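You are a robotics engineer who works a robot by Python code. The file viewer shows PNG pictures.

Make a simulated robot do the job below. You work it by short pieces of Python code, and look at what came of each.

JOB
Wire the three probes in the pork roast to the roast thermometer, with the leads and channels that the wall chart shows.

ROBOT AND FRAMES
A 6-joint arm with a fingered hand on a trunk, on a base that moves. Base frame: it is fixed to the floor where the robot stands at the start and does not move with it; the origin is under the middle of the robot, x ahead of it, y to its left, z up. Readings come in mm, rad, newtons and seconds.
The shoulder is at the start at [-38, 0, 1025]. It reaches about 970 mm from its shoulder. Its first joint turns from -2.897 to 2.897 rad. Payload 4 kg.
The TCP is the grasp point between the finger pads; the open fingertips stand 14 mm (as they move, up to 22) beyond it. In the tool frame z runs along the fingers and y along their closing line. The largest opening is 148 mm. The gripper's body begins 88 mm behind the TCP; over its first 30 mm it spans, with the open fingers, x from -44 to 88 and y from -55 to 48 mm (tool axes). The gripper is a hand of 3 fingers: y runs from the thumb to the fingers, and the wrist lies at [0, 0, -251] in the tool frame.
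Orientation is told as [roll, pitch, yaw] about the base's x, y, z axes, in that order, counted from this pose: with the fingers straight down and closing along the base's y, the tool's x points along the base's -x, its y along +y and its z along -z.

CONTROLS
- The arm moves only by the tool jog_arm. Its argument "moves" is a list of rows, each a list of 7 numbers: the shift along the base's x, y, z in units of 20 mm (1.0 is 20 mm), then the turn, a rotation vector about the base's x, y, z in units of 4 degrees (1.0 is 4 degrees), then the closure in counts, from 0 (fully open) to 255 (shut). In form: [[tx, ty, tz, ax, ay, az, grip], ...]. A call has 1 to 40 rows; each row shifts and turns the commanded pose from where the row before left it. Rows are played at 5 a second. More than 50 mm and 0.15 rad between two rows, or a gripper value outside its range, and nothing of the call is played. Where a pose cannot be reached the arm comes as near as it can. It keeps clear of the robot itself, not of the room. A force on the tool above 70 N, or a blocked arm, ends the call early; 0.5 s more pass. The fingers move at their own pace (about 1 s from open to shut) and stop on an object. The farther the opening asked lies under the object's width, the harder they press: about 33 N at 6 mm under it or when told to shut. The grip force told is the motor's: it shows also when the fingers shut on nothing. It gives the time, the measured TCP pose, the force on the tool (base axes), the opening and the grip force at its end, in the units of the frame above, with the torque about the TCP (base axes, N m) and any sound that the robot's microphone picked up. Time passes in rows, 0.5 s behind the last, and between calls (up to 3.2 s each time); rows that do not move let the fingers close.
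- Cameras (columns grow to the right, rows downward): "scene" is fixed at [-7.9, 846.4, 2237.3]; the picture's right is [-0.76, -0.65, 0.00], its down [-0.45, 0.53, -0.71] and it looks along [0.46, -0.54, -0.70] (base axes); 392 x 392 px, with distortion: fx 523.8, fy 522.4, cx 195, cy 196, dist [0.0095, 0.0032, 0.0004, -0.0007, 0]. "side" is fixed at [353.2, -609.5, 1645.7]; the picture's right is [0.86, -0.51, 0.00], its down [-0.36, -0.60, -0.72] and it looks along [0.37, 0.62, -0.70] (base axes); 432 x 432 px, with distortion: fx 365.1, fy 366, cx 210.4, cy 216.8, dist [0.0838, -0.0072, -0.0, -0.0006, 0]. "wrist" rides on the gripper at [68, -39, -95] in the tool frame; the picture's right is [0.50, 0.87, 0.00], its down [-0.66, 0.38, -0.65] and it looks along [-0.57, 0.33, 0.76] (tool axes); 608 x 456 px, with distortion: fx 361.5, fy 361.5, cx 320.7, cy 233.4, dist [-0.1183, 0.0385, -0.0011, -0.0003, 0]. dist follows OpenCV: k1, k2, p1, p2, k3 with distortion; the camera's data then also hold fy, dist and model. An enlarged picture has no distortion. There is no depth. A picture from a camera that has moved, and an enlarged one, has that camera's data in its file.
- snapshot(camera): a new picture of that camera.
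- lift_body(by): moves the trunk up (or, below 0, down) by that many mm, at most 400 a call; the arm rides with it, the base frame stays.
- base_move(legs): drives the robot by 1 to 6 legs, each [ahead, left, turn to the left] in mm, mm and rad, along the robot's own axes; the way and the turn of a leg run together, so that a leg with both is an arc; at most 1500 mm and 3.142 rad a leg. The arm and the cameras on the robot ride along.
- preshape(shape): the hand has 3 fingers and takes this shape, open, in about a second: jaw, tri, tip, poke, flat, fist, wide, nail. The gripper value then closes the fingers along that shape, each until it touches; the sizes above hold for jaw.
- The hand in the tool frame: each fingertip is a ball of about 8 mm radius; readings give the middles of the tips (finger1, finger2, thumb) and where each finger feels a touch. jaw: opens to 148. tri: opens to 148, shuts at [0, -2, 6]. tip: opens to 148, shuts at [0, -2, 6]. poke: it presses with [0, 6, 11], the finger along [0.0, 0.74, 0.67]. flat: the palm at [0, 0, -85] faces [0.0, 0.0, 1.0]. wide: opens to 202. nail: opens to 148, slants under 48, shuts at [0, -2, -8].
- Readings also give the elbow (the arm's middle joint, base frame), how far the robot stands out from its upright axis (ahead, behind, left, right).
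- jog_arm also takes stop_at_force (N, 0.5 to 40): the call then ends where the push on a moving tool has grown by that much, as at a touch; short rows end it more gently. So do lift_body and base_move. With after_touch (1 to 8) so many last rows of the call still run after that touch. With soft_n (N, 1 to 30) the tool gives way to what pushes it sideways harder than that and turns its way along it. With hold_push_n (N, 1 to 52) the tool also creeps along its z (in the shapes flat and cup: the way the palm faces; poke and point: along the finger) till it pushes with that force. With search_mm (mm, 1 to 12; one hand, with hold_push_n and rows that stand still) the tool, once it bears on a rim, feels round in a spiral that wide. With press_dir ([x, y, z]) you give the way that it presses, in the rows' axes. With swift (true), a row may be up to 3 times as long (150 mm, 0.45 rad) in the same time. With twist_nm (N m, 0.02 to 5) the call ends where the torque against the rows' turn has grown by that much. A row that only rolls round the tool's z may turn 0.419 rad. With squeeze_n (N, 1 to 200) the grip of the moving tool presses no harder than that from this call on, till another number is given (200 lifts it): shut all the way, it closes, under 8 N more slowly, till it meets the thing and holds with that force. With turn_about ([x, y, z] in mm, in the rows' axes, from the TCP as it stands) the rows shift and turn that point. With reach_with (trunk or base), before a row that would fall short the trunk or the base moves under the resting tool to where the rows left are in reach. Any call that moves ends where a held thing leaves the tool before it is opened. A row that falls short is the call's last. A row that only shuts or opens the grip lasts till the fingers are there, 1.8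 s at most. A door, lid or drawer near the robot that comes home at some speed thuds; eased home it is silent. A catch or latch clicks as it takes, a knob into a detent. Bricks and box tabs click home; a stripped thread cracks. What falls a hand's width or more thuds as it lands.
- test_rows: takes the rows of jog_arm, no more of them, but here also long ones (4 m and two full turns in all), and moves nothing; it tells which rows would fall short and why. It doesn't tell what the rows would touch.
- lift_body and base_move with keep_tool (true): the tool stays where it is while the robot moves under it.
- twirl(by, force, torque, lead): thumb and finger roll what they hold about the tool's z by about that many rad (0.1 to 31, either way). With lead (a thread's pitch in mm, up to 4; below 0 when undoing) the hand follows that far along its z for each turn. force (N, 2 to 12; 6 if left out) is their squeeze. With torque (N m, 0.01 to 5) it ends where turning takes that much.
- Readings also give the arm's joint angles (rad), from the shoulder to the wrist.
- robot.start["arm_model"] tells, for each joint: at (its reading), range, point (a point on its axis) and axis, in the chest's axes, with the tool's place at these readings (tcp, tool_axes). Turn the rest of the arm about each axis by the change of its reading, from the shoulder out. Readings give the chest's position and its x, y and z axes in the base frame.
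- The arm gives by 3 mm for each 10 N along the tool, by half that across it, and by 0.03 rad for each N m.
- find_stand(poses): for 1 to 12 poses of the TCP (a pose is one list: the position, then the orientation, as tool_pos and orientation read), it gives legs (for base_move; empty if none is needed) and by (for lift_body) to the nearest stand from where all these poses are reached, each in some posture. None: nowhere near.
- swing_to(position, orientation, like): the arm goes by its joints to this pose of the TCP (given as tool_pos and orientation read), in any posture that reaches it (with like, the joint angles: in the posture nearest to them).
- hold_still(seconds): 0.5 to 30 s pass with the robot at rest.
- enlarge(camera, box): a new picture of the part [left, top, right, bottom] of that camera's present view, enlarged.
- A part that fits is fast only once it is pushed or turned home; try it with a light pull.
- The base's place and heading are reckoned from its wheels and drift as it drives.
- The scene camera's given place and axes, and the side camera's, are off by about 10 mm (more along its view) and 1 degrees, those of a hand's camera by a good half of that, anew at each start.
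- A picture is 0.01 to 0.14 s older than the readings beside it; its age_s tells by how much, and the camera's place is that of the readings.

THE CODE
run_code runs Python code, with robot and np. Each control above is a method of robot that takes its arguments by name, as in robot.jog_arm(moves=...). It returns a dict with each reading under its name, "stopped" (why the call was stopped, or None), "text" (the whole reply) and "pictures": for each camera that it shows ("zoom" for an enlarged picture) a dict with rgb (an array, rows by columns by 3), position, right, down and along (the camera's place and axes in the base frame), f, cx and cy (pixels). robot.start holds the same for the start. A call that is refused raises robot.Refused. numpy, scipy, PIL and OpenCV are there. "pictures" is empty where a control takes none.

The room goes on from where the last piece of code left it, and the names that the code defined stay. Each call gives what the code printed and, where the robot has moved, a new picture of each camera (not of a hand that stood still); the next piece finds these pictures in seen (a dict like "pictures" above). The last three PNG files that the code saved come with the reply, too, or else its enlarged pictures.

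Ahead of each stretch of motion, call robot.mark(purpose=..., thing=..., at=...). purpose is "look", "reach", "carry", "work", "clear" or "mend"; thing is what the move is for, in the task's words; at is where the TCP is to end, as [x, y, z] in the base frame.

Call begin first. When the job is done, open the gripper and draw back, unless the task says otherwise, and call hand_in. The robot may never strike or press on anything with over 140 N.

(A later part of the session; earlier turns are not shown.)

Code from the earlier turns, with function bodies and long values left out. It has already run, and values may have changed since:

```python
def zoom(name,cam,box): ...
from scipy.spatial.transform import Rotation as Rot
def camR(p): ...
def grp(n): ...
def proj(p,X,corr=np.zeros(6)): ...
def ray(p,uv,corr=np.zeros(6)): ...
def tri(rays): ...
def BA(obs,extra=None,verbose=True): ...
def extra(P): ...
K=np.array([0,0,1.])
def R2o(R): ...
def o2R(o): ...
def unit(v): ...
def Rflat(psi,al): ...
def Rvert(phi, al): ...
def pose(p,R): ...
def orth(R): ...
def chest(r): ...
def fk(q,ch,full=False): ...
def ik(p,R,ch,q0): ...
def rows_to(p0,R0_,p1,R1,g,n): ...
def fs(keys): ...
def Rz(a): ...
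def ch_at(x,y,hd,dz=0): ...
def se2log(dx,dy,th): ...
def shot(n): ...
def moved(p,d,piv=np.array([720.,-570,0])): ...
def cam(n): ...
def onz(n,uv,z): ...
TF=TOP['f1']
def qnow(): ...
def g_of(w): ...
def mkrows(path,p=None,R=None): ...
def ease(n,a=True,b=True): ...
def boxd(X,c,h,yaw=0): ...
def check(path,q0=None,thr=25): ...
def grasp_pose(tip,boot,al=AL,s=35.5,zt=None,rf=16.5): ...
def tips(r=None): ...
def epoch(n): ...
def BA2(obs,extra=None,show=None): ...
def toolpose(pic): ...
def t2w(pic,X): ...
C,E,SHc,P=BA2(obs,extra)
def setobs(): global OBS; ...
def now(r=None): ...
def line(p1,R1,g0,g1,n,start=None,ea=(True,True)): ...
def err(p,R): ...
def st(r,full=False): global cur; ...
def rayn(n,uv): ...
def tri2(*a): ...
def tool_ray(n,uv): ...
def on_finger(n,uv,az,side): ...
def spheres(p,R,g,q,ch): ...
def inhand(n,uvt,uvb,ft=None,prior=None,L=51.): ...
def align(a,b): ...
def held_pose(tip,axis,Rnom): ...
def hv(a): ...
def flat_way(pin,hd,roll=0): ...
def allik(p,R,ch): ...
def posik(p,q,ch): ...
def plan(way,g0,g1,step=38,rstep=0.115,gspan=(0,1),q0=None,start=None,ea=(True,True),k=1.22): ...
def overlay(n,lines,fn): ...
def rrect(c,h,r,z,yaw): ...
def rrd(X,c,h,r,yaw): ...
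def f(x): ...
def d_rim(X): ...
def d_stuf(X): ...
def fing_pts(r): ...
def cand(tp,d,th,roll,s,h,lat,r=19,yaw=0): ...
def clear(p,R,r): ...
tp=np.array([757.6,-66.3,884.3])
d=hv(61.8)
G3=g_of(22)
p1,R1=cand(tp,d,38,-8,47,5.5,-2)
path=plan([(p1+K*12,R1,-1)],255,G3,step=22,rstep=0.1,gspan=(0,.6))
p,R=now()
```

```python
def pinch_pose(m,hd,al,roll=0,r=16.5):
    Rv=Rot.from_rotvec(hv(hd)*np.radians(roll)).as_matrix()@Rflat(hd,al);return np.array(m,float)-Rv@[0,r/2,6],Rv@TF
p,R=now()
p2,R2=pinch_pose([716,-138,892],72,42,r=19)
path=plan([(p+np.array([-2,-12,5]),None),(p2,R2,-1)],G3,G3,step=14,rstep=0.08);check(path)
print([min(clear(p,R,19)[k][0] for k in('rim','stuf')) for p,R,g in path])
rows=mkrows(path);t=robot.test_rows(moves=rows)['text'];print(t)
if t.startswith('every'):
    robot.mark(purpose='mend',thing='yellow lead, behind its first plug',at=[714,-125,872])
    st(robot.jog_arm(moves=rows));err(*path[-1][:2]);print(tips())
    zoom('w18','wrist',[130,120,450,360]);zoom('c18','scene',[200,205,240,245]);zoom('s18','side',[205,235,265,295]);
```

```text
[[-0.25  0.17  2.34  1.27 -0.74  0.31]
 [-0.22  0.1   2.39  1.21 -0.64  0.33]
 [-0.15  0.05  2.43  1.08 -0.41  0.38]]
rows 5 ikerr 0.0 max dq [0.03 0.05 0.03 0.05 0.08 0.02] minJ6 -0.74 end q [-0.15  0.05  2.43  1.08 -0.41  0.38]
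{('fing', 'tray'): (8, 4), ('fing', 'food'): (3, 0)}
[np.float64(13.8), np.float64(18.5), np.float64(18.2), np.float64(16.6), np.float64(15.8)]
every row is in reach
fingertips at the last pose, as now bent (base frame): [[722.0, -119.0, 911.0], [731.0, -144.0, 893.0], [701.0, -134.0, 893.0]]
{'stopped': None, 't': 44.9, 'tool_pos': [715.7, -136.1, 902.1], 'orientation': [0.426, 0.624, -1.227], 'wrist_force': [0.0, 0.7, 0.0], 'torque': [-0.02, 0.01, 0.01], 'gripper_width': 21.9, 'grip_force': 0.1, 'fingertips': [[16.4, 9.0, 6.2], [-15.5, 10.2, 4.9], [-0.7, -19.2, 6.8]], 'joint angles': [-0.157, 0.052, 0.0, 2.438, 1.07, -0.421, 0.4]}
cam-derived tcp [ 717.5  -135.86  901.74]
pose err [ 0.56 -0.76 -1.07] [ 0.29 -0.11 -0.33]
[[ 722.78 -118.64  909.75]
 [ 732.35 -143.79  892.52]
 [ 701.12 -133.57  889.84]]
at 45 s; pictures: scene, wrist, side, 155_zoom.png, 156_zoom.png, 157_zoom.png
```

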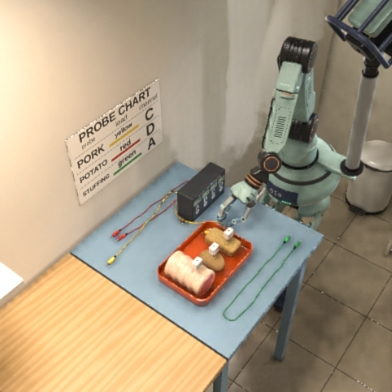

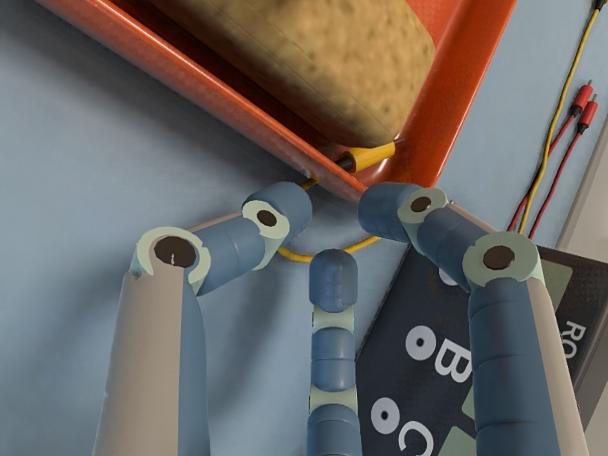

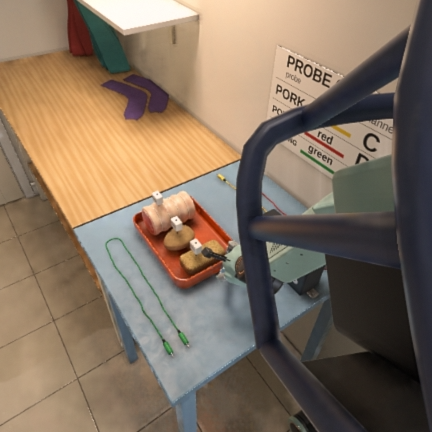

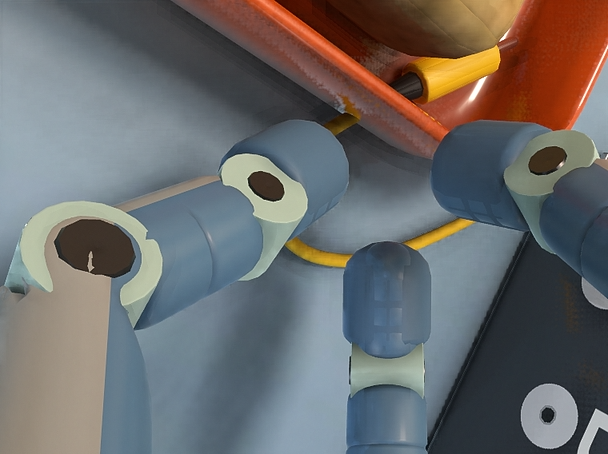

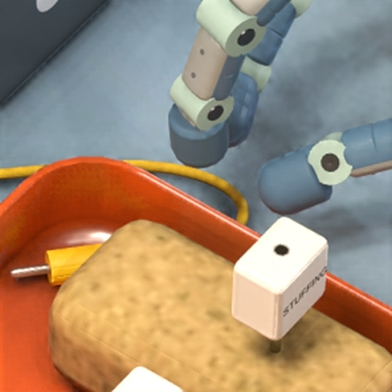

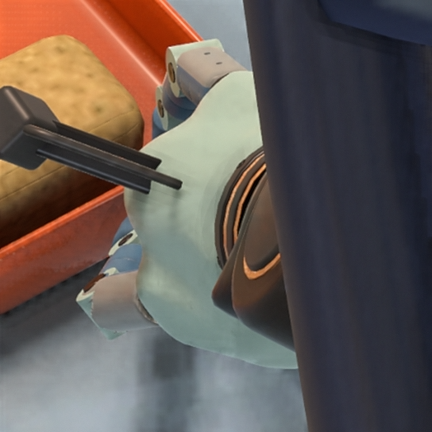

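```python
def poly_d(uv,pl):
    pl=np.array(pl,float);a=pl[:-1];b=pl[1:];t=np.clip(((uv-a)*(b-a)).sum(1)/((b-a)**2).sum(1),0,1);return np.linalg.norm(a+(b-a)*t[:,None]-uv,axis=1).min()
def on_curve(n,uv,others,zs=np.arange(848,890,0.25)):
    out=[]
    for m,pl in others:
        e=[poly_d(proj(cam(m),onz(n,uv,z),C[grp(m)]),pl) for z in zs];i=int(np.argmin(e));out.append((m,onz(n,uv,zs[i]).round(1).tolist(),round(e[i],1)))
    return out
c18=[(243,228),(245,218),(243,208),(232,192),(210,179),(180,169),(140,164),(110,162),(40,168),(0,173)]
w17p=[(170,330),(203,339),(250,339),(300,323),(350,292),(420,240),(470,205),(530,152),(552,146)]
for uv in[(292,245),(310,256),(345,261),(410,245),(440,233),(470,221)]: print(uv,on_curve('w18',uv,[('c18',c18),('w17b',w17p)]))
print('boot rear',tri2(('w18',(415,81)),('w17c',(385,152))))
print('front',tri2(('w18',(494,57)),('c18',(50,266))))
for z in(858,861,864,867): print(z,onz('w18',(355,118),z),onz('w18',(328,130),z),onz('c18',(245,218),z),onz('w17c',(240,280),z))
```

```text
(292, 245) [('c18', [734.1, -148.3, 848.0], np.float64(1.5)), ('w17b', [732.9, -148.2, 849.8], np.float64(0.0))]
(310, 256) [('c18', [741.3, -148.8, 848.0], np.float64(2.6)), ('w17b', [741.3, -148.8, 848.0], np.float64(3.0))]
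(345, 261) [('c18', [753.6, -145.6, 848.0], np.float64(2.8)), ('w17b', [753.6, -145.6, 848.0], np.float64(2.7))]
(410, 245) [('c18', [774.3, -131.6, 848.0], np.float64(0.2)), ('w17b', [774.3, -131.6, 848.0], np.float64(1.6))]
(440, 233) [('c18', [783.9, -123.1, 848.0], np.float64(2.0)), ('w17b', [783.9, -123.1, 848.0], np.float64(1.8))]
(470, 221) [('c18', [794.1, -114.1, 848.0], np.float64(4.0)), ('w17b', [794.1, -114.1, 848.0], np.float64(1.6))]
boot rear (array([741.74, -90.29, 854.38]), [0.37, 0.37])
front (array([756.15, -71.29, 860.29]), [2.12, 2.12])
858 [ 726.52 -110.28  858.  ] [ 720.79 -117.04  858.  ] [ 714.75 -133.08  858.  ] [ 729.77 -104.1   858.  ]
861 [ 724.55 -110.98  861.  ] [ 718.94 -117.6   861.  ] [ 713.25 -130.87  861.  ] [ 727.62 -104.2   861.  ]
864 [ 722.58 -111.67  864.  ] [ 717.08 -118.16  864.  ] [ 711.74 -128.66  864.  ] [ 725.47 -104.29  864.  ]
867 [ 720.6  -112.37  867.  ] [ 715.23 -118.71  867.  ] [ 710.24 -126.45  867.  ] [ 723.32 -104.39  867.  ]
at 45 s; pictures: none, as the robot has not moved
```

```python
for z in(852,854): print(z,[onz('c18',uv,z).round(1) for uv in c18[:6]],onz('w18',(328,130),z+2))
G4=g_of(15)
m=np.array([719.,-131,858.5])
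p3,R3=pinch_pose(m,74,52,r=15.5)
path=plan([(p3+K*12,R3,-1),(p3+K*3,R3,-1)],G3,G4,step=9,rstep=0.06,gspan=(0,.01));check(path)
print([min(clear(p,R,15.5)[k][0] for k in('rim','stuf')) for p,R,g in path])
rows=mkrows(path);t=robot.test_rows(moves=rows)['text'];print(t)
```

```text
852 [array([ 715.5, -133.2,  852. ]), array([ 717.8, -137.5,  852. ]), array([ 721.2, -140.9,  852. ]), array([ 728.9, -144.6,  852. ]), array([ 738.9, -144.7,  852. ]), array([ 750.3, -141.8,  852. ])] [ 723.27 -116.3   854.  ]
854 [array([ 714.5, -131.7,  854. ]), array([ 716.8, -136. ,  854. ]), array([ 720.2, -139.4,  854. ]), array([ 727.9, -143.1,  854. ]), array([ 737.8, -143.2,  854. ]), array([ 749.2, -140.3,  854. ])] [ 722.03 -116.67  856.  ]
[[-0.15  0.05  2.44  1.06 -0.42  0.4 ]
 [-0.16  0.18  2.53  0.63 -0.72  0.83]
 [-0.16  0.21  2.53  0.61 -0.74  0.86]]
rows 6 ikerr 0.0 max dq [0.01 0.04 0.03 0.13 0.09 0.12] minJ6 -0.74 end q [-0.16  0.21  2.53  0.61 -0.74  0.86]
{('fing', 'table'): (2, 5), ('fing', 'tray'): (-7, 5), ('fing', 'food'): (13, 5)}
[np.float64(14.1), np.float64(11.0), np.float64(8.3), np.float64(3.9), np.float64(-1.8), np.float64(-2.9)]
every row is in reach
fingertips at the last pose, as now bent (base frame): [[722.0, -115.0, 883.0], [733.0, -137.0, 862.0], [702.0, -127.0, 861.0]]
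at 45 s; pictures: scene, wrist, side
```

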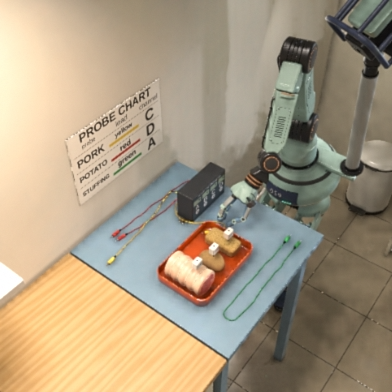

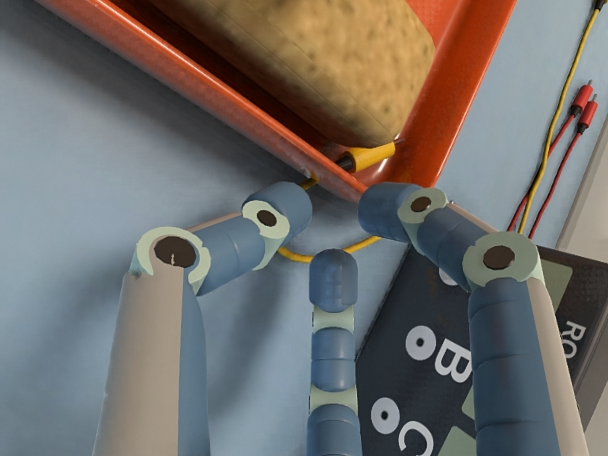

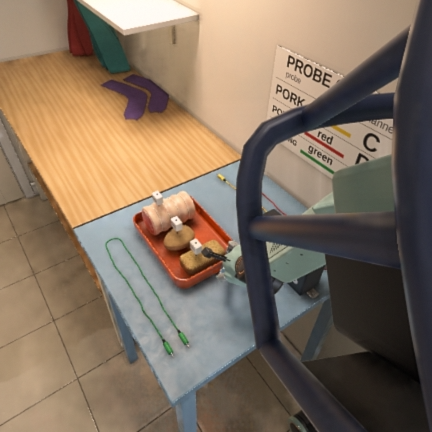

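```python
def fing_pts(r):
    ch_=[(r,6,8.3),(r+7,-2.5,8.5),(r+14,-11,9),((r+14+49)/2,-25,9),(49,-39,10),(42,-62,10)]
    X=[];S=[]
    for a in np.radians([30,150,-90]):
        e=np.array([np.cos(a),np.sin(a),0])
        for rr,z,s in ch_: X.append(e*rr+K*z);S.append(s)
    return np.array(X),np.array(S)
for hd in(75,85):
    for al_ in(48,52):
        p3,R3=pinch_pose([717.5,-136.5,858.5],hd,al_,r=14);print(hd,al_,clear(p3,R3,14)['rim'],clear(p3-K*2.5,R3,8)['rim'],ik(p3-K*3,R3,chest(cur),qnow()))
```

```text
75 48 (np.float64(2.8), 0) (np.float64(6.6), 0) (array([-0.14,  0.19,  2.52,  0.61, -0.64,  0.83]), np.float64(3.4206165254634703e-13))
75 52 (np.float64(3.9), 0) (np.float64(7.4), 0) (array([-0.16,  0.23,  2.55,  0.57, -0.77,  0.9 ]), np.float64(5.689922585778641e-13))
85 48 (np.float64(2.3), 0) (np.float64(6.3), 0) (array([-0.03,  0.18,  2.55,  0.22, -0.62,  0.97]), np.float64(1.2652136980224102e-11))
85 52 (np.float64(3.4), 0) (np.float64(7.1), 0) (array([-0.04,  0.21,  2.57,  0.23, -0.72,  0.98]), np.float64(5.54071604758206))
at 45 s; pictures: none, as the robot has not moved
```

```python
G4=g_of(13)
p3,R3=pinch_pose([717.8,-136.5,858.5],79,49,r=14.5)
path=plan([(p3+K*14,R3,-1),(p3+K*2,R3,-1)],G4,G4,step=9,rstep=0.06);check(path)
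path+=[(p3,R3,G4),(p3-K*1.0,R3,G4),(p3-K*1.0,R3,G4),(p3-K*1.0,R3,G4)]
rows=mkrows(path);t=robot.test_rows(moves=rows)['text'];print(t)
if t.startswith('every'):
    st(robot.jog_arm(moves=rows));err(*path[-1][:2]);print(tips())
    zoom('w19','wrist',[225,140,445,305]);zoom('c19','scene',[200,205,240,245]);
```

```text
[[-0.15  0.05  2.44  1.06 -0.42  0.4 ]
 [-0.11  0.13  2.54  0.49 -0.61  0.85]
 [-0.1   0.17  2.54  0.46 -0.65  0.89]]
rows 6 ikerr 0.0 max dq [0.02 0.03 0.03 0.19 0.06 0.14] minJ6 -0.65 end q [-0.1   0.17  2.54  0.46 -0.65  0.89]
{('fing', 'table'): (1, 5), ('fing', 'tray'): (-10, 5), ('fing', 'food'): (17, 0)}
every row is in reach
fingertips at the last pose, as now bent (base frame): [[720.0, -120.0, 878.0], [733.0, -141.0, 858.0], [700.0, -135.0, 857.0]]
{'stopped': None, 't': 46.9, 'tool_pos': [717.5, -137.7, 869.1], 'orientation': [0.521, 0.712, -1.039], 'wrist_force': [0.9, 0.6, 0.6], 'mean force': [-0.1, 0.01, 1.09], 'torque': [-0.01, -0.01, 0.02], 'gripper_width': 11.8, 'grip_force': 0.1, 'fingertips': [[12.8, 7.5, 5.8], [-12.0, 6.3, 6.0], [0.4, -13.9, 5.9]], 'touch': [None, None, [-5.3, -14.5, 15.0]], 'joint angles': [-0.106, 0.176, 0.0, 2.545, 0.459, -0.644, 0.885]}
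cam-derived tcp [ 718.9  -136.48  867.49]
pose err [ 1.06 -0.21  0.59] [-0.16 -0.03  0.22]
[[ 721.63 -122.62  874.85]
 [ 730.12 -138.87  858.1 ]
 [ 706.91 -134.1   858.63]]
at 47 s; pictures: scene, wrist, side, 164_zoom.png, 165_zoom.png
```

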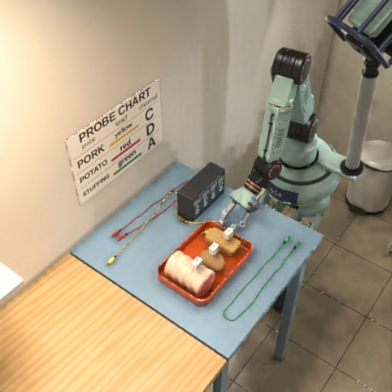

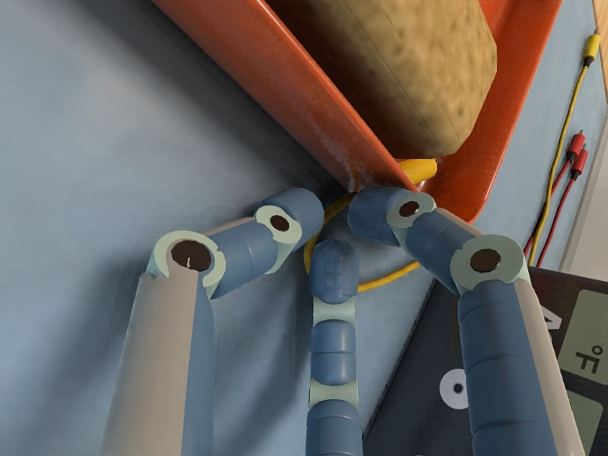

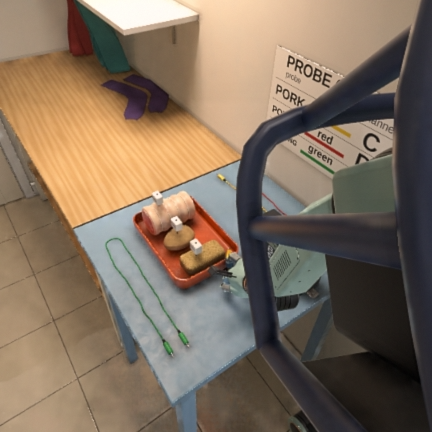

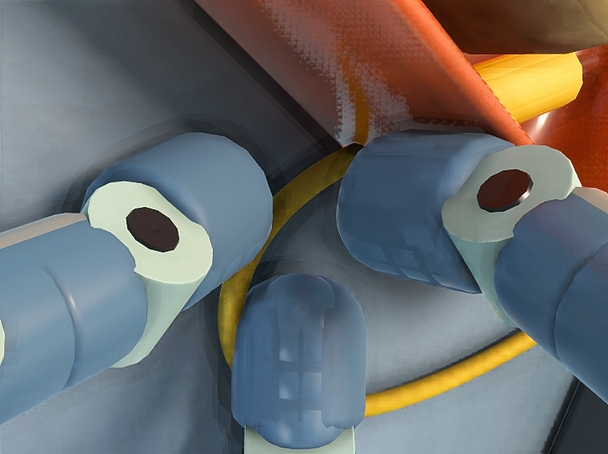

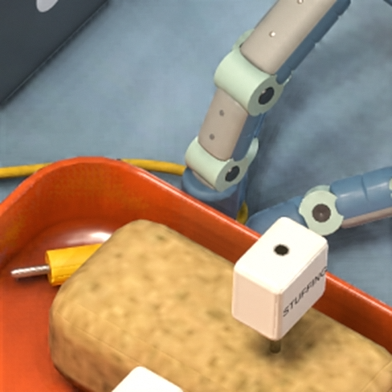

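```python
rows=[[0,0,-dz/20,0,0,0,g] for dz,g in[(2.2,g_of(9)),(1.6,g_of(5)),(1.0,255),(0,255),(0,255),(0,255)]]
st(robot.jog_arm(moves=rows,squeeze_n=8));print(tips())
zoom('w20','wrist',[245,150,425,285])
st(robot.jog_arm(moves=[[0,0,0.3,0,0,0,255],[0,0.05,0.45,0,0,0,255],[0,0.05,0.25,0,0,0,255]]));print(tips())
zoom('w21','wrist',[225,140,445,305]);zoom('c21','scene',[200,205,240,245]);
```

```text
{'stopped': None, 't': 48.4, 'tool_pos': [716.2, -136.1, 864.7], 'orientation': [0.523, 0.71, -1.037], 'wrist_force': [0.3, -0.9, 5.2], 'mean force': [-0.57, -0.44, 5.3], 'torque': [0.0, -0.02, -0.01], 'gripper_width': 10.1, 'grip_force': 7.9, 'fingertips': [[6.1, 3.1, 3.7], [-6.3, 5.0, 3.2], [0.0, -7.9, 3.3]], 'touch': [None, None, [-2.5, -6.2, 8.0]], 'joint angles': [-0.108, 0.194, 0.0, 2.545, 0.449, -0.661, 0.897]}
cam-derived tcp [ 716.99 -135.52  863.94]
[[ 717.98 -128.29  866.66]
 [ 724.43 -136.45  859.62]
 [ 710.25 -134.36  858.79]]
{'stopped': None, 't': 49.4, 'tool_pos': [718.5, -134.7, 883.0], 'orientation': [0.52, 0.709, -1.038], 'wrist_force': [0.6, 0.3, 0.2], 'torque': [0.02, 0.02, 0.0], 'gripper_width': 6.9, 'grip_force': 3.5, 'fingertips': [[7.2, 3.8, 3.6], [-7.0, 4.9, 3.8], [0.3, -9.0, 5.0]], 'joint angles': [-0.106, 0.129, 0.0, 2.534, 0.494, -0.592, 0.841]}
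cam-derived tcp [ 718.09 -133.19  883.47]
[[ 719.29 -125.2   887.21]
 [ 725.79 -134.16  878.26]
 [ 710.47 -130.77  876.98]]
at 50 s; pictures: scene, wrist, side, 169_zoom.png, 172_zoom.png, 173_zoom.png
```

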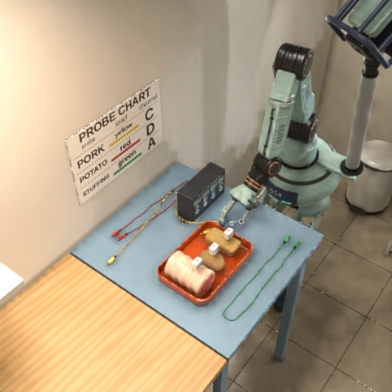

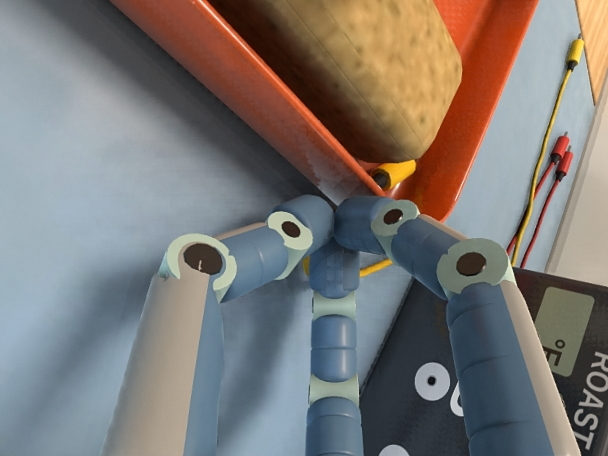

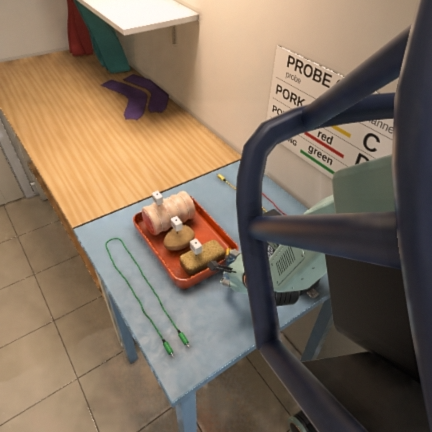

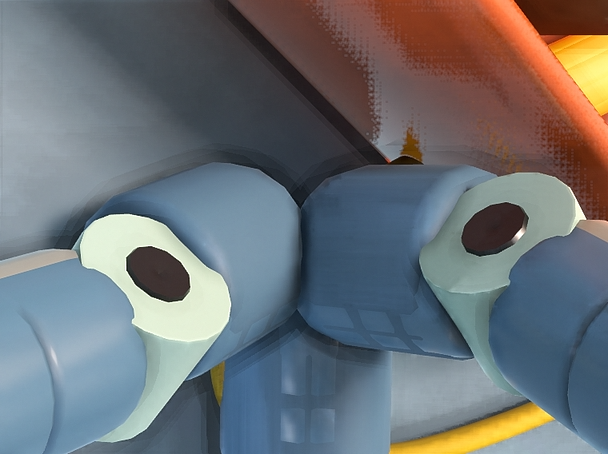

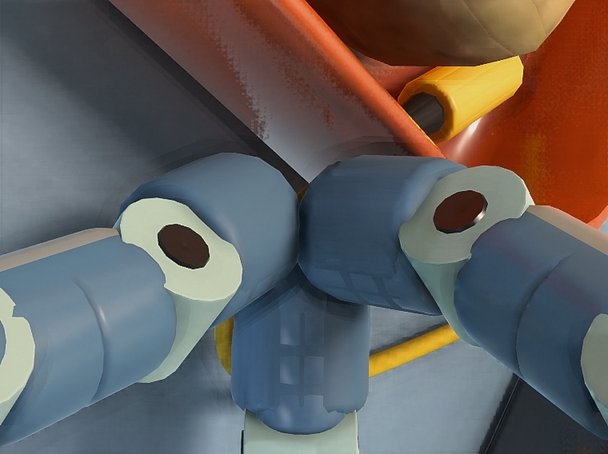

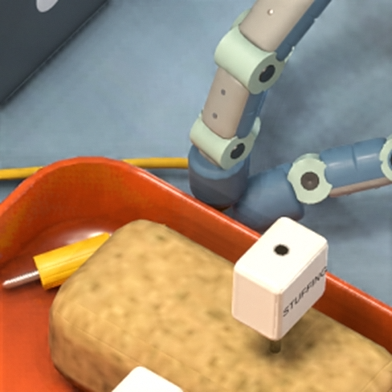

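```python
print('rear',tri2(('w21',(425,112)),('c21',(110,243))));print('front',tri2(('w21',(512,70)),('c21',(42,271))))
c21=[(188,163),(160,162),(120,160),(40,171),(0,175)]
for uv in[(372,368),(410,352),(450,335)]: print(on_curve('w21',uv,[('c21',c21)]))
for z in(851.5,860,870): print(z,onz('w21',(226,345),z),onz('w21',(410,352),z),onz('w21',(302,190),z))
zoom('s21','side',[205,245,255,295]);zoom('w21b','wrist',[300,150,420,240]);zoom('c21b','scene',[205,212,235,242]);
```

```text
rear (array([741.16, -88.18, 865.32]), [0.11, 0.11])
front (array([755.43, -65.91, 863.  ]), [2.12, 2.12])
[('c21', [773.8, -126.8, 852.2], np.float64(0.0))]
[('c21', [786.8, -117.5, 848.0], np.float64(0.1))]
[('c21', [796.1, -108.5, 848.0], np.float64(1.8))]
851.5 [ 738.77 -140.    851.5 ] [ 782.64 -118.76  851.5 ] [ 736.63 -109.24  851.5 ]
860 [ 731.69 -141.56  860.  ] [ 772.66 -121.72  860.  ] [ 729.68 -112.83  860.  ]
870 [ 723.35 -143.39  870.  ] [ 760.91 -125.2   870.  ] [ 721.51 -117.05  870.  ]
at 50 s; pictures: 175_zoom.png, 176_zoom.png, 177_zoom.png
```

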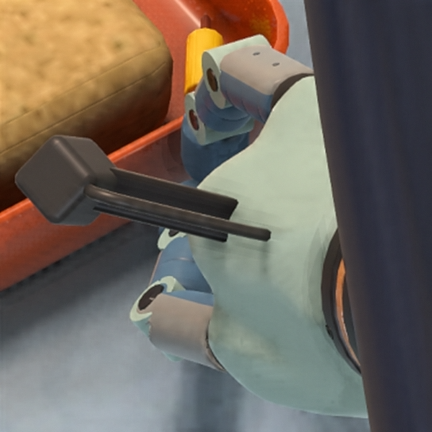

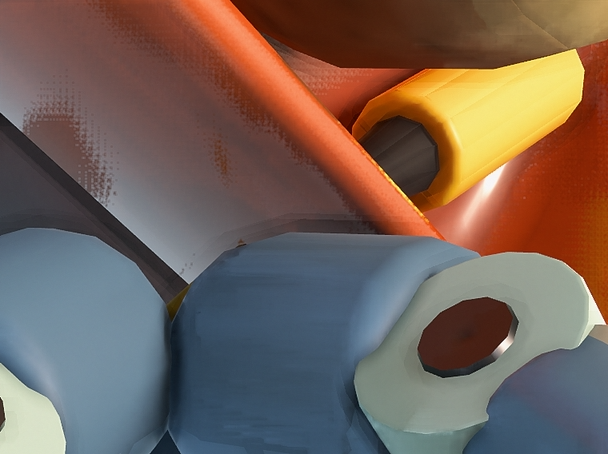

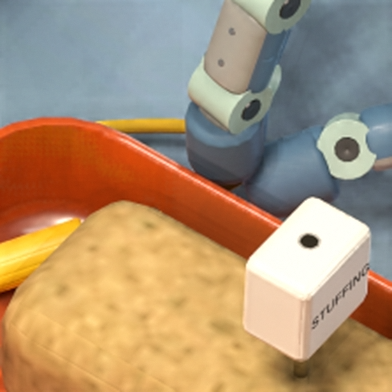

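```python
st(robot.jog_arm(moves=[[0.1,0.2,0.5,0,0,0,255],[0.15,0.25,0.7,0,0,0,255],[0.1,0.15,0.55,0,0,0,255]]));print(tips())
zoom('w22','wrist',[225,120,465,300]);zoom('c22','scene',[200,200,240,240]);zoom('s22','side',[205,230,260,285]);
```

```text
{'stopped': 'stopped in row 3: the held thing left the tool; the commanded pose is now the measured one', 't': 50.6, 'tool_pos': [720.3, -128.1, 897.9], 'orientation': [0.52, 0.71, -1.04], 'wrist_force': [-0.5, -0.1, -0.3], 'torque': [0.0, 0.0, -0.01], 'gripper_width': 0.2, 'grip_force': 5.4, 'fingertips': [[7.3, 5.2, 5.7], [-7.2, 4.1, 5.8], [-0.3, -8.4, 6.7]], 'joint angles': [-0.094, 0.091, 0.0, 2.512, 0.522, -0.538, 0.796], 'stopped in row 3': 'the held thing left the tool; the commanded pose is now the measured one'}
cam-derived tcp [ 721.08 -126.67  897.78]
[[ 723.82 -116.85  900.76]
 [ 728.41 -126.42  890.81]
 [ 714.48 -123.25  890.01]]
at 51 s; pictures: scene, wrist, side, 180_zoom.png, 181_zoom.png, 182_zoom.png
```

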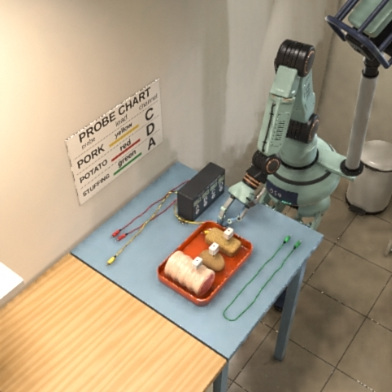

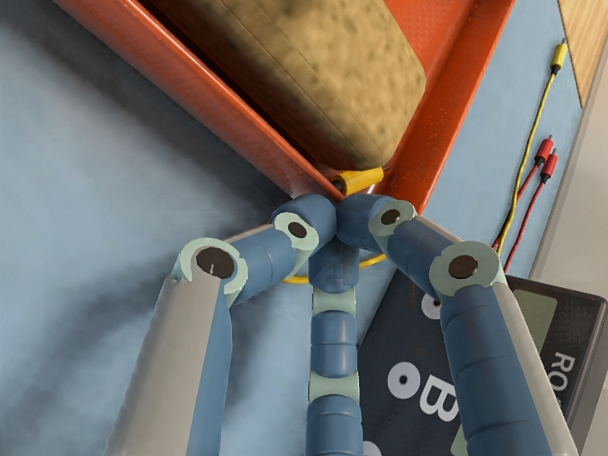

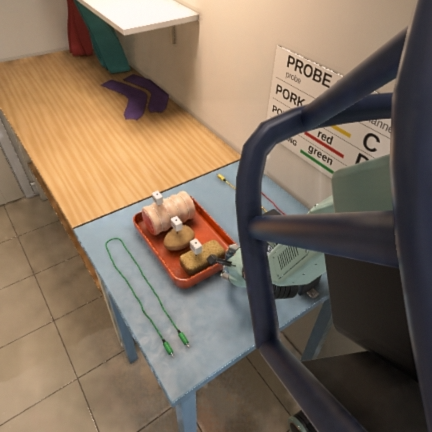

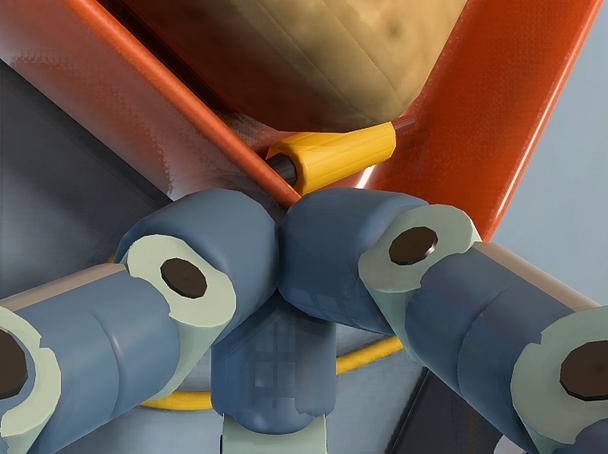

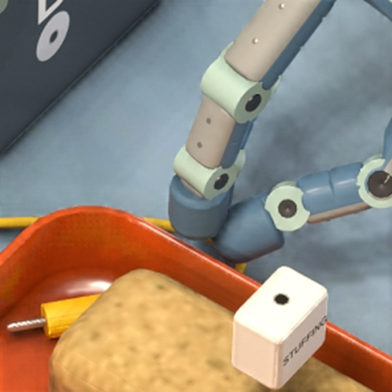

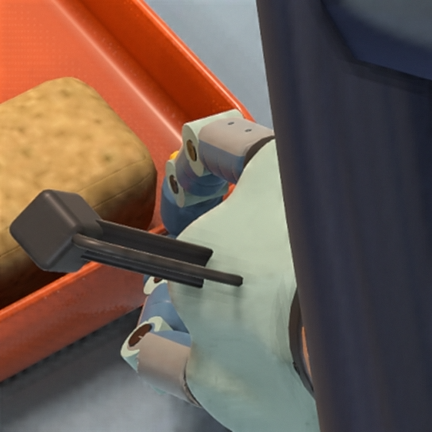

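```python
zoom('w22b','wrist',[240,190,400,310]);zoom('c22b','scene',[210,215,235,240])
for z in(851.5,854): print(z,[onz('w22',uv,z).round(1) for uv in[(110,258),(150,402),(210,400),(340,366),(400,342)]],[onz('c22',uv,z).round(1) for uv in[(238,272),(205,240),(170,225),(140,221)]])
print(tri2(('w22',(410,122)),('c22',(8,326))),tri2(('w22',(288,166)),('c22',(100,305))))
```

```text
851.5 [array([ 719.9, -124.8,  851.5]), array([ 745.2, -143.5,  851.5]), array([ 759. , -136.3,  851.5]), array([ 790.2, -111.7,  851.5]), array([806.2, -96.4, 851.5])] [array([ 718.6, -134.4,  851.5]), array([ 737.1, -139.3,  851.5]), array([ 751.3, -137.2,  851.5]), array([ 761. , -132. ,  851.5])]
854 [array([ 718.4, -125.3,  854. ]), array([ 743.2, -143.7,  854. ]), array([ 756.8, -136.6,  854. ]), array([ 787.5, -112.5,  854. ]), array([803.1, -97.5, 854. ])] [array([ 717.3, -132.6,  854. ]), array([ 735.8, -137.5,  854. ]), array([ 750. , -135.4,  854. ]), array([ 759.7, -130.1,  854. ])]
(array([763.95, -58.07, 859.13]), [0.97, 0.97]) (array([743.77, -86.88, 856.47]), [1.09, 1.09])
at 51 s; pictures: 184_zoom.png, 185_zoom.png
```

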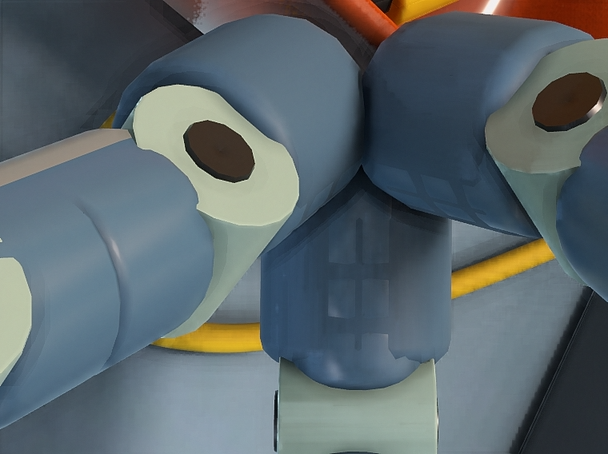

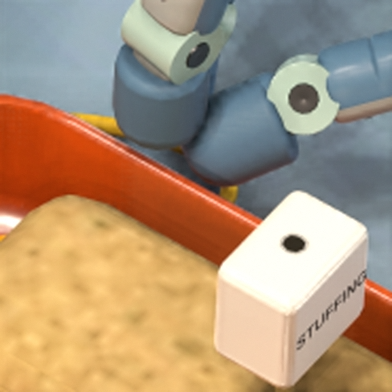

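```python
G4=g_of(12)
p3,R3=pinch_pose([720.3,-134.8,858.5],82,50,r=14)
print(clear(p3,R3,14)['rim'])
path=plan([(p3+K*16+[0,-1,0],R3,-1),(p3+K*2,R3,-1)],G4,G4,step=9,rstep=0.06)
path+=[(p3,R3,G4),(p3-K*0.7,R3,G4),(p3-K*0.7,R3,G4),(p3-K*0.7,R3,G4)]
rows=mkrows(path);t=robot.test_rows(moves=rows)['text'];print(t)
if t.startswith('every'):
    robot.mark(purpose='mend',thing='yellow lead, behind its first plug',at=[float(a) for a in p3])
    st(robot.jog_arm(moves=rows));err(*path[-1][:2]);print(tips())
    zoom('w23','wrist',[225,140,445,305]);zoom('c23','scene',[200,205,240,245]);
```

```text
(np.float64(1.3), 0)
[[-0.09  0.09  2.51  0.51 -0.54  0.8 ]
 [-0.06  0.13  2.56  0.35 -0.62  0.92]
 [-0.06  0.18  2.56  0.32 -0.67  0.94]]
every row is in reach
fingertips at the last pose, as now bent (base frame): [[720.0, -127.0, 870.0], [726.0, -135.0, 860.0], [713.0, -133.0, 860.0]]
{'stopped': None, 't': 52.5, 'tool_pos': [720.8, -136.9, 867.5], 'orientation': [0.533, 0.726, -0.984], 'wrist_force': [0.1, -0.6, 1.1], 'mean force': [-0.46, -0.31, 1.93], 'torque': [-0.01, 0.0, -0.01], 'gripper_width': 13.0, 'grip_force': 0.1, 'fingertips': [[11.7, 6.9, 6.4], [-11.6, 7.3, 5.8], [-0.3, -13.9, 5.4]], 'touch': [None, None, [-4.5, -15.2, 14.5]], 'joint angles': [-0.068, 0.185, 0.0, 2.562, 0.328, -0.679, 0.948]}
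cam-derived tcp [ 721.33 -135.88  867.09]
pose err [ 1.04 -0.98  0.07] [ 0.02  0.14 -0.21]
[[ 723.42 -122.4   873.38]
 [ 733.35 -137.28  858.43]
 [ 709.47 -134.67  858.13]]
at 53 s; pictures: scene, wrist, side, 189_zoom.png, 190_zoom.png
```

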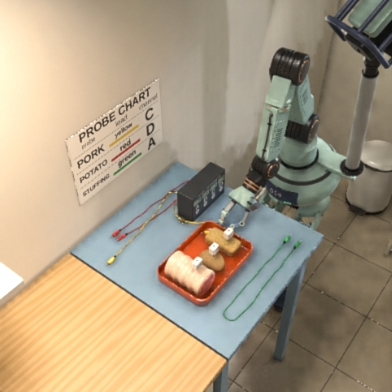

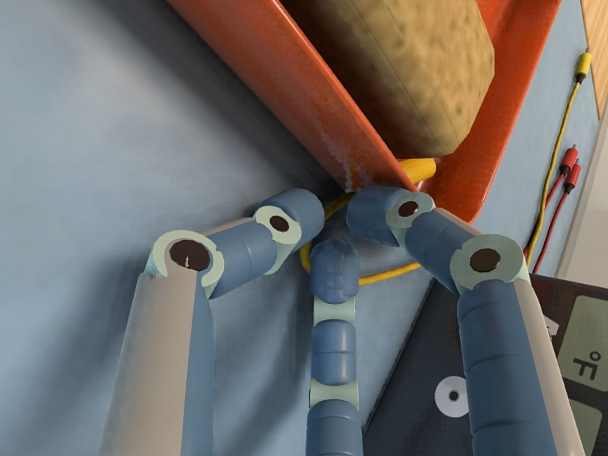

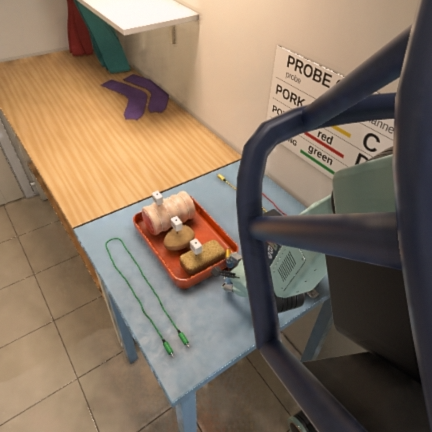

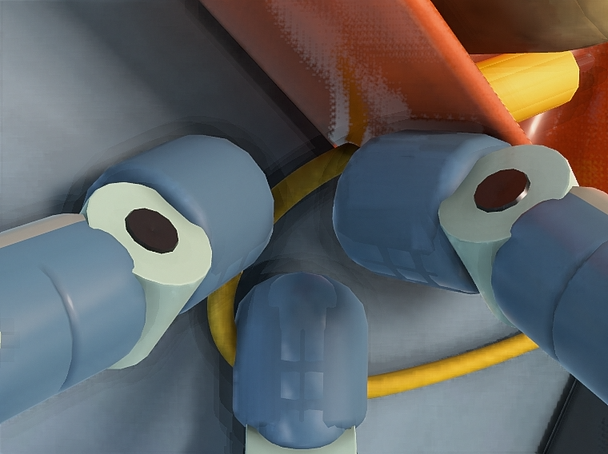

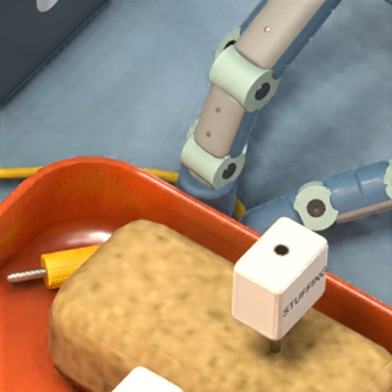

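```python
rows=[[dx/20,dy/20,-dz/20,0,0,0,g] for dx,dy,dz,g in[(-0.6,0.8,2.0,g_of(8)),(-0.4,0.7,1.6,g_of(4)),(0,0,0.6,255),(0,0,0,255),(0,0,0,255),(0,0,0,255)]]
st(robot.jog_arm(moves=rows,squeeze_n=30));print(tips())
zoom('w24','wrist',[245,150,425,285])
st(robot.jog_arm(moves=[[0,0,0.3,0,0,0,255],[0,0.05,0.5,0,0,0,255]]));print(tips())
zoom('w25','wrist',[225,140,445,305]);zoom('c25','scene',[200,205,240,245]);
```

```text
{'stopped': None, 't': 54.2, 'tool_pos': [718.3, -135.0, 864.7], 'orientation': [0.535, 0.726, -0.984], 'wrist_force': [1.3, -0.3, 2.3], 'mean force': [0.62, 0.19, 2.32], 'torque': [-0.03, -0.03, 0.01], 'gripper_width': 8.0, 'grip_force': 30.4, 'fingertips': [[4.3, 0.8, 2.3], [-4.5, 3.3, 3.3], [0.3, -5.9, 2.6]], 'joint angles': [-0.073, 0.202, 0.0, 2.559, 0.33, -0.695, 0.953]}
cam-derived tcp [ 720.28 -135.07  863.36]
[[ 719.48 -130.49  865.04]
 [ 725.48 -134.72  859.5 ]
 [ 715.1  -134.05  859.64]]
{'stopped': None, 't': 55.2, 'tool_pos': [718.5, -133.7, 878.4], 'orientation': [0.533, 0.726, -0.984], 'wrist_force': [-0.9, -0.7, -0.6], 'torque': [0.0, 0.0, -0.02], 'gripper_width': 7.9, 'grip_force': 13.6, 'fingertips': [[4.9, 0.5, 1.8], [-4.3, 3.5, 3.2], [0.3, -7.2, 4.1]], 'joint angles': [-0.073, 0.148, 0.0, 2.553, 0.353, -0.637, 0.922]}
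cam-derived tcp [ 719.74 -133.47  880.3 ]
[[ 718.36 -128.97  882.6 ]
 [ 725.03 -133.03  876.72]
 [ 713.55 -131.57  875.14]]
at 55 s; pictures: scene, wrist, side, 194_zoom.png, 197_zoom.png, 198_zoom.png
```

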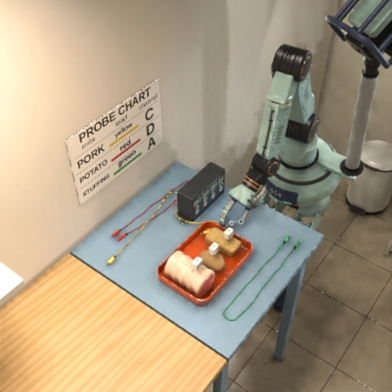

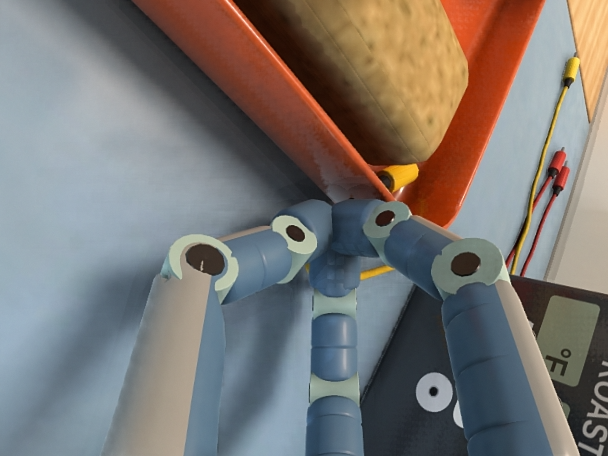

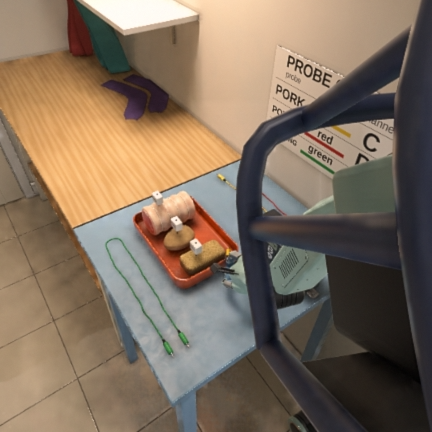

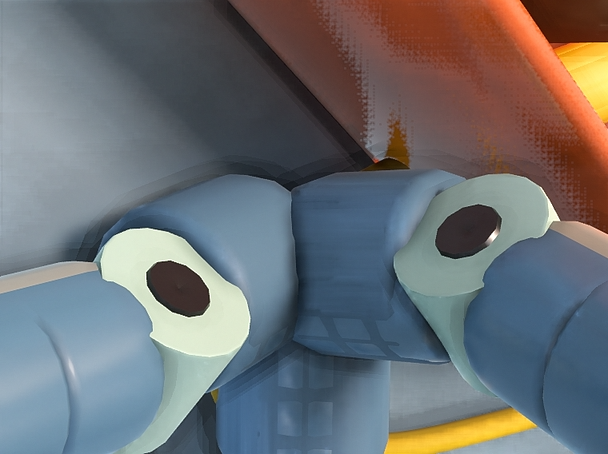

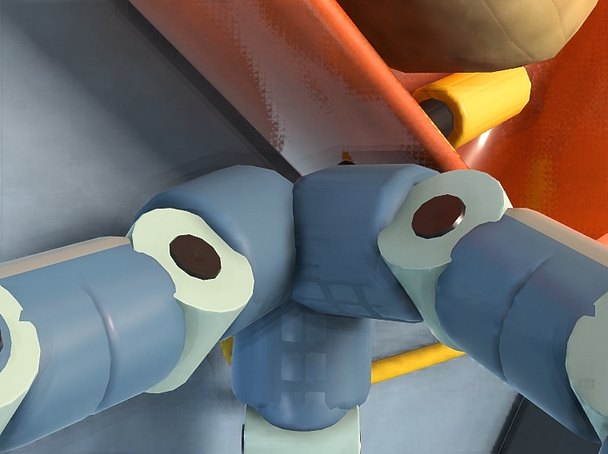

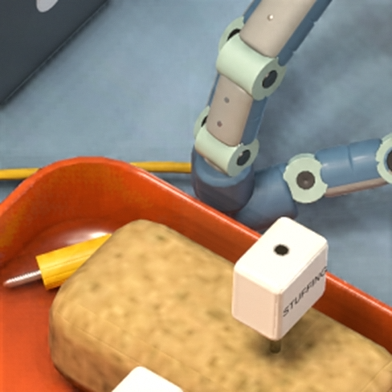

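```python
rows=[[0.08,0.1,0.3,0,0,0,255]]+[[0.11,0.13,0.42,0,0,0,255]]*4+[[0.08,0,0.45,0,0,0,255]]*2+[[0.04,0,0.35,0,0,0,255]]
st(robot.jog_arm(moves=rows));print(tips())
zoom('w26','wrist',[205,100,465,295]);zoom('c26','scene',[196,195,241,240]);zoom('s26','side',[205,220,260,275]);
```

```text
{'stopped': None, 't': 57.5, 'tool_pos': [732.9, -120.9, 943.0], 'orientation': [0.533, 0.726, -0.984], 'wrist_force': [1.5, 0.4, -0.7], 'torque': [-0.03, -0.01, 0.02], 'gripper_width': 5.3, 'grip_force': 13.5, 'fingertips': [[4.9, 1.5, 3.9], [-4.3, 3.5, 3.2], [0.2, -6.5, 4.6]], 'joint angles': [-0.021, -0.037, 0.0, 2.489, 0.431, -0.396, 0.782]}
cam-derived tcp [ 733.25 -121.48  941.41]
[[ 732.99 -115.18  942.74]
 [ 738.53 -121.03  937.82]
 [ 727.78 -119.12  936.11]]
at 58 s; pictures: scene, wrist, side, 202_zoom.png, 203_zoom.png, 204_zoom.png
```

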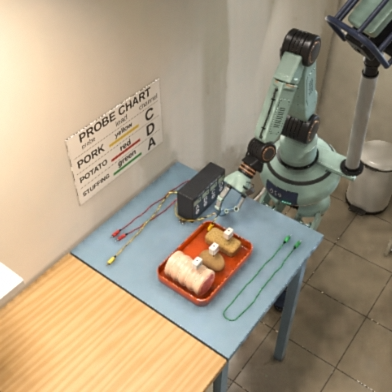

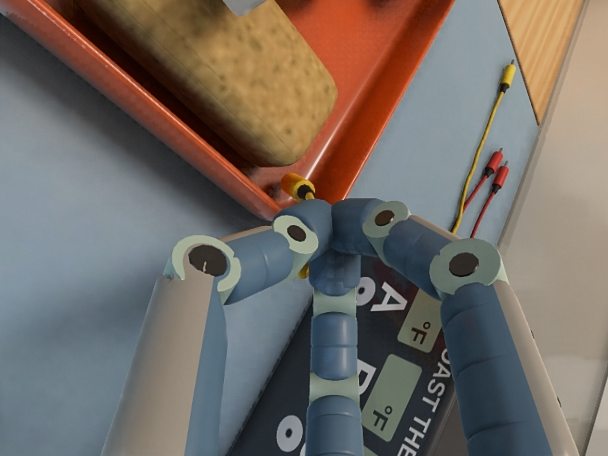

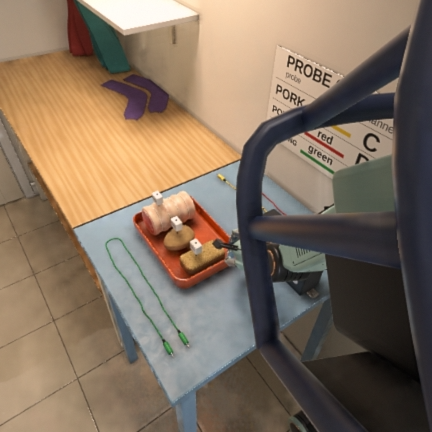

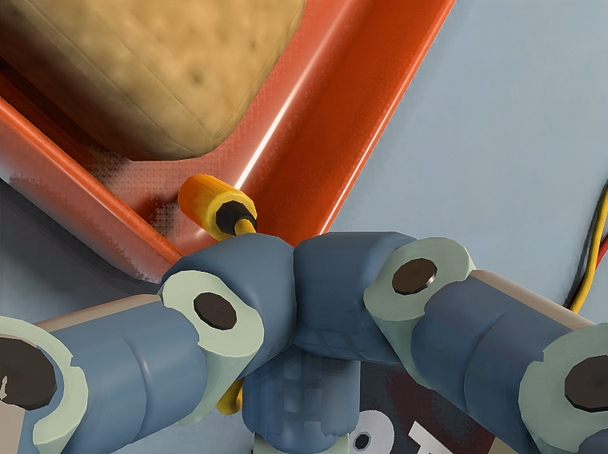

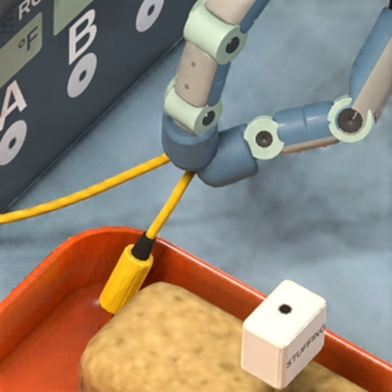

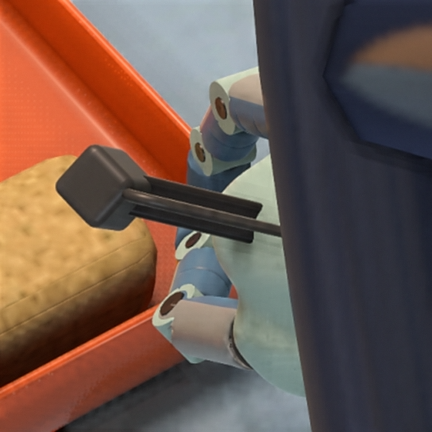

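```python
b,e=tri2(('w26',(243,225)),('c26',(148,237)));f_,e2=tri2(('w26',(196,193)),('c26',(112,303)));print(b,e,f_,e2,np.linalg.norm(b-f_));d=unit(f_-b);print(d,'tip',b+d*51)
for hd,pos in[(60,[735,-150,975]),(35,[715,-200,940]),(15,[700,-225,880]),(10,[690,-225,865])]:
    print(hd,pos,allik(*pinch_pose(pos,hd,50,r=7),chest(cur)))
```

```text
[740.78 -95.84 898.89] [0.47, 0.47] [747.55 -83.39 864.66] [0.54, 0.54] 37.049922024064514
[ 0.18  0.34 -0.92] tip [750.09 -78.7  851.77]
60 [735, -150, 975] [array([-0.27, -0.12,  2.44, -1.64,  0.65, -3.  ]), array([-0.27, -0.12,  2.44,  1.5 , -0.65,  0.14])]
35 [715, -200, 940] [array([-0.5 ,  0.06,  2.35, -1.26,  1.03, -2.77]), array([-0.51,  0.06,  2.35,  1.88, -1.04,  0.38])]
15 [700, -225, 880] [array([-0.54,  0.31,  2.21, -1.04,  1.15, -2.54]), array([-0.54,  0.31,  2.21,  2.11, -1.15,  0.6 ])]
10 [690, -225, 865] [array([-0.54,  0.38,  2.14, -0.97,  1.18, -2.51]), array([-0.54,  0.38,  2.14,  2.17, -1.18,  0.63])]
at 58 s; pictures: none, as the robot has not moved
```

```python
p,R=now()
way=[(p+np.array([2,0,32.]),None),(*pinch_pose([733,-150,980],62,50,r=7),-1),(*pinch_pose([735,-205,952],32,50,r=7),-1)]
path=plan(way,255,255,step=18,rstep=0.075);check(path);rows=mkrows(path);t=robot.test_rows(moves=rows)['text'];print(t)
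if t.startswith('every'):
    robot.mark(purpose='mend',thing='yellow lead, first plug, out of the tray',at=[695,-218,868])
    st(robot.jog_arm(moves=rows));print(tips())
    zoom('w27','wrist',[185,100,465,310]);zoom('c27','scene',[175,175,255,255]);zoom('s27','side',[205,235,275,305]);
```

```text
[[-0.01 -0.03  2.49  0.41 -0.4   0.8 ]
 [-0.13 -0.08  2.47  0.94 -0.51  0.47]
 [-0.26 -0.14  2.44  1.49 -0.62  0.12]
 [-0.46  0.02  2.35  1.91 -1.05  0.34]]
rows 16 ikerr 0.0 max dq [0.05 0.03 0.02 0.23 0.06 0.17] minJ6 -1.05 end q [-0.46  0.02  2.35  1.91 -1.05  0.34]
{}
every row is in reach
fingertips at the last pose, as now bent (base frame): [[736.0, -202.0, 962.0], [735.0, -210.0, 957.0], [731.0, -201.0, 956.0]]
{'stopped': None, 't': 61.2, 'tool_pos': [732.2, -207.0, 960.0], 'orientation': [0.54, 0.726, -1.845], 'wrist_force': [0.3, 0.4, 0.3], 'torque': [0.03, -0.01, 0.0], 'gripper_width': 5.2, 'grip_force': 13.9, 'fingertips': [[4.9, 1.5, 3.9], [-4.3, 3.5, 3.2], [-0.1, -6.9, 3.4]], 'joint angles': [-0.469, 0.019, 0.0, 2.353, 1.915, -1.051, 0.333]}
cam-derived tcp [ 732.06 -207.99  957.67]
[[ 736.68 -203.7   958.99]
 [ 735.82 -211.74  954.12]
 [ 729.18 -202.8   952.77]]
at 61 s; pictures: scene, wrist, side, 209_zoom.png, 210_zoom.png, 211_zoom.png
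```

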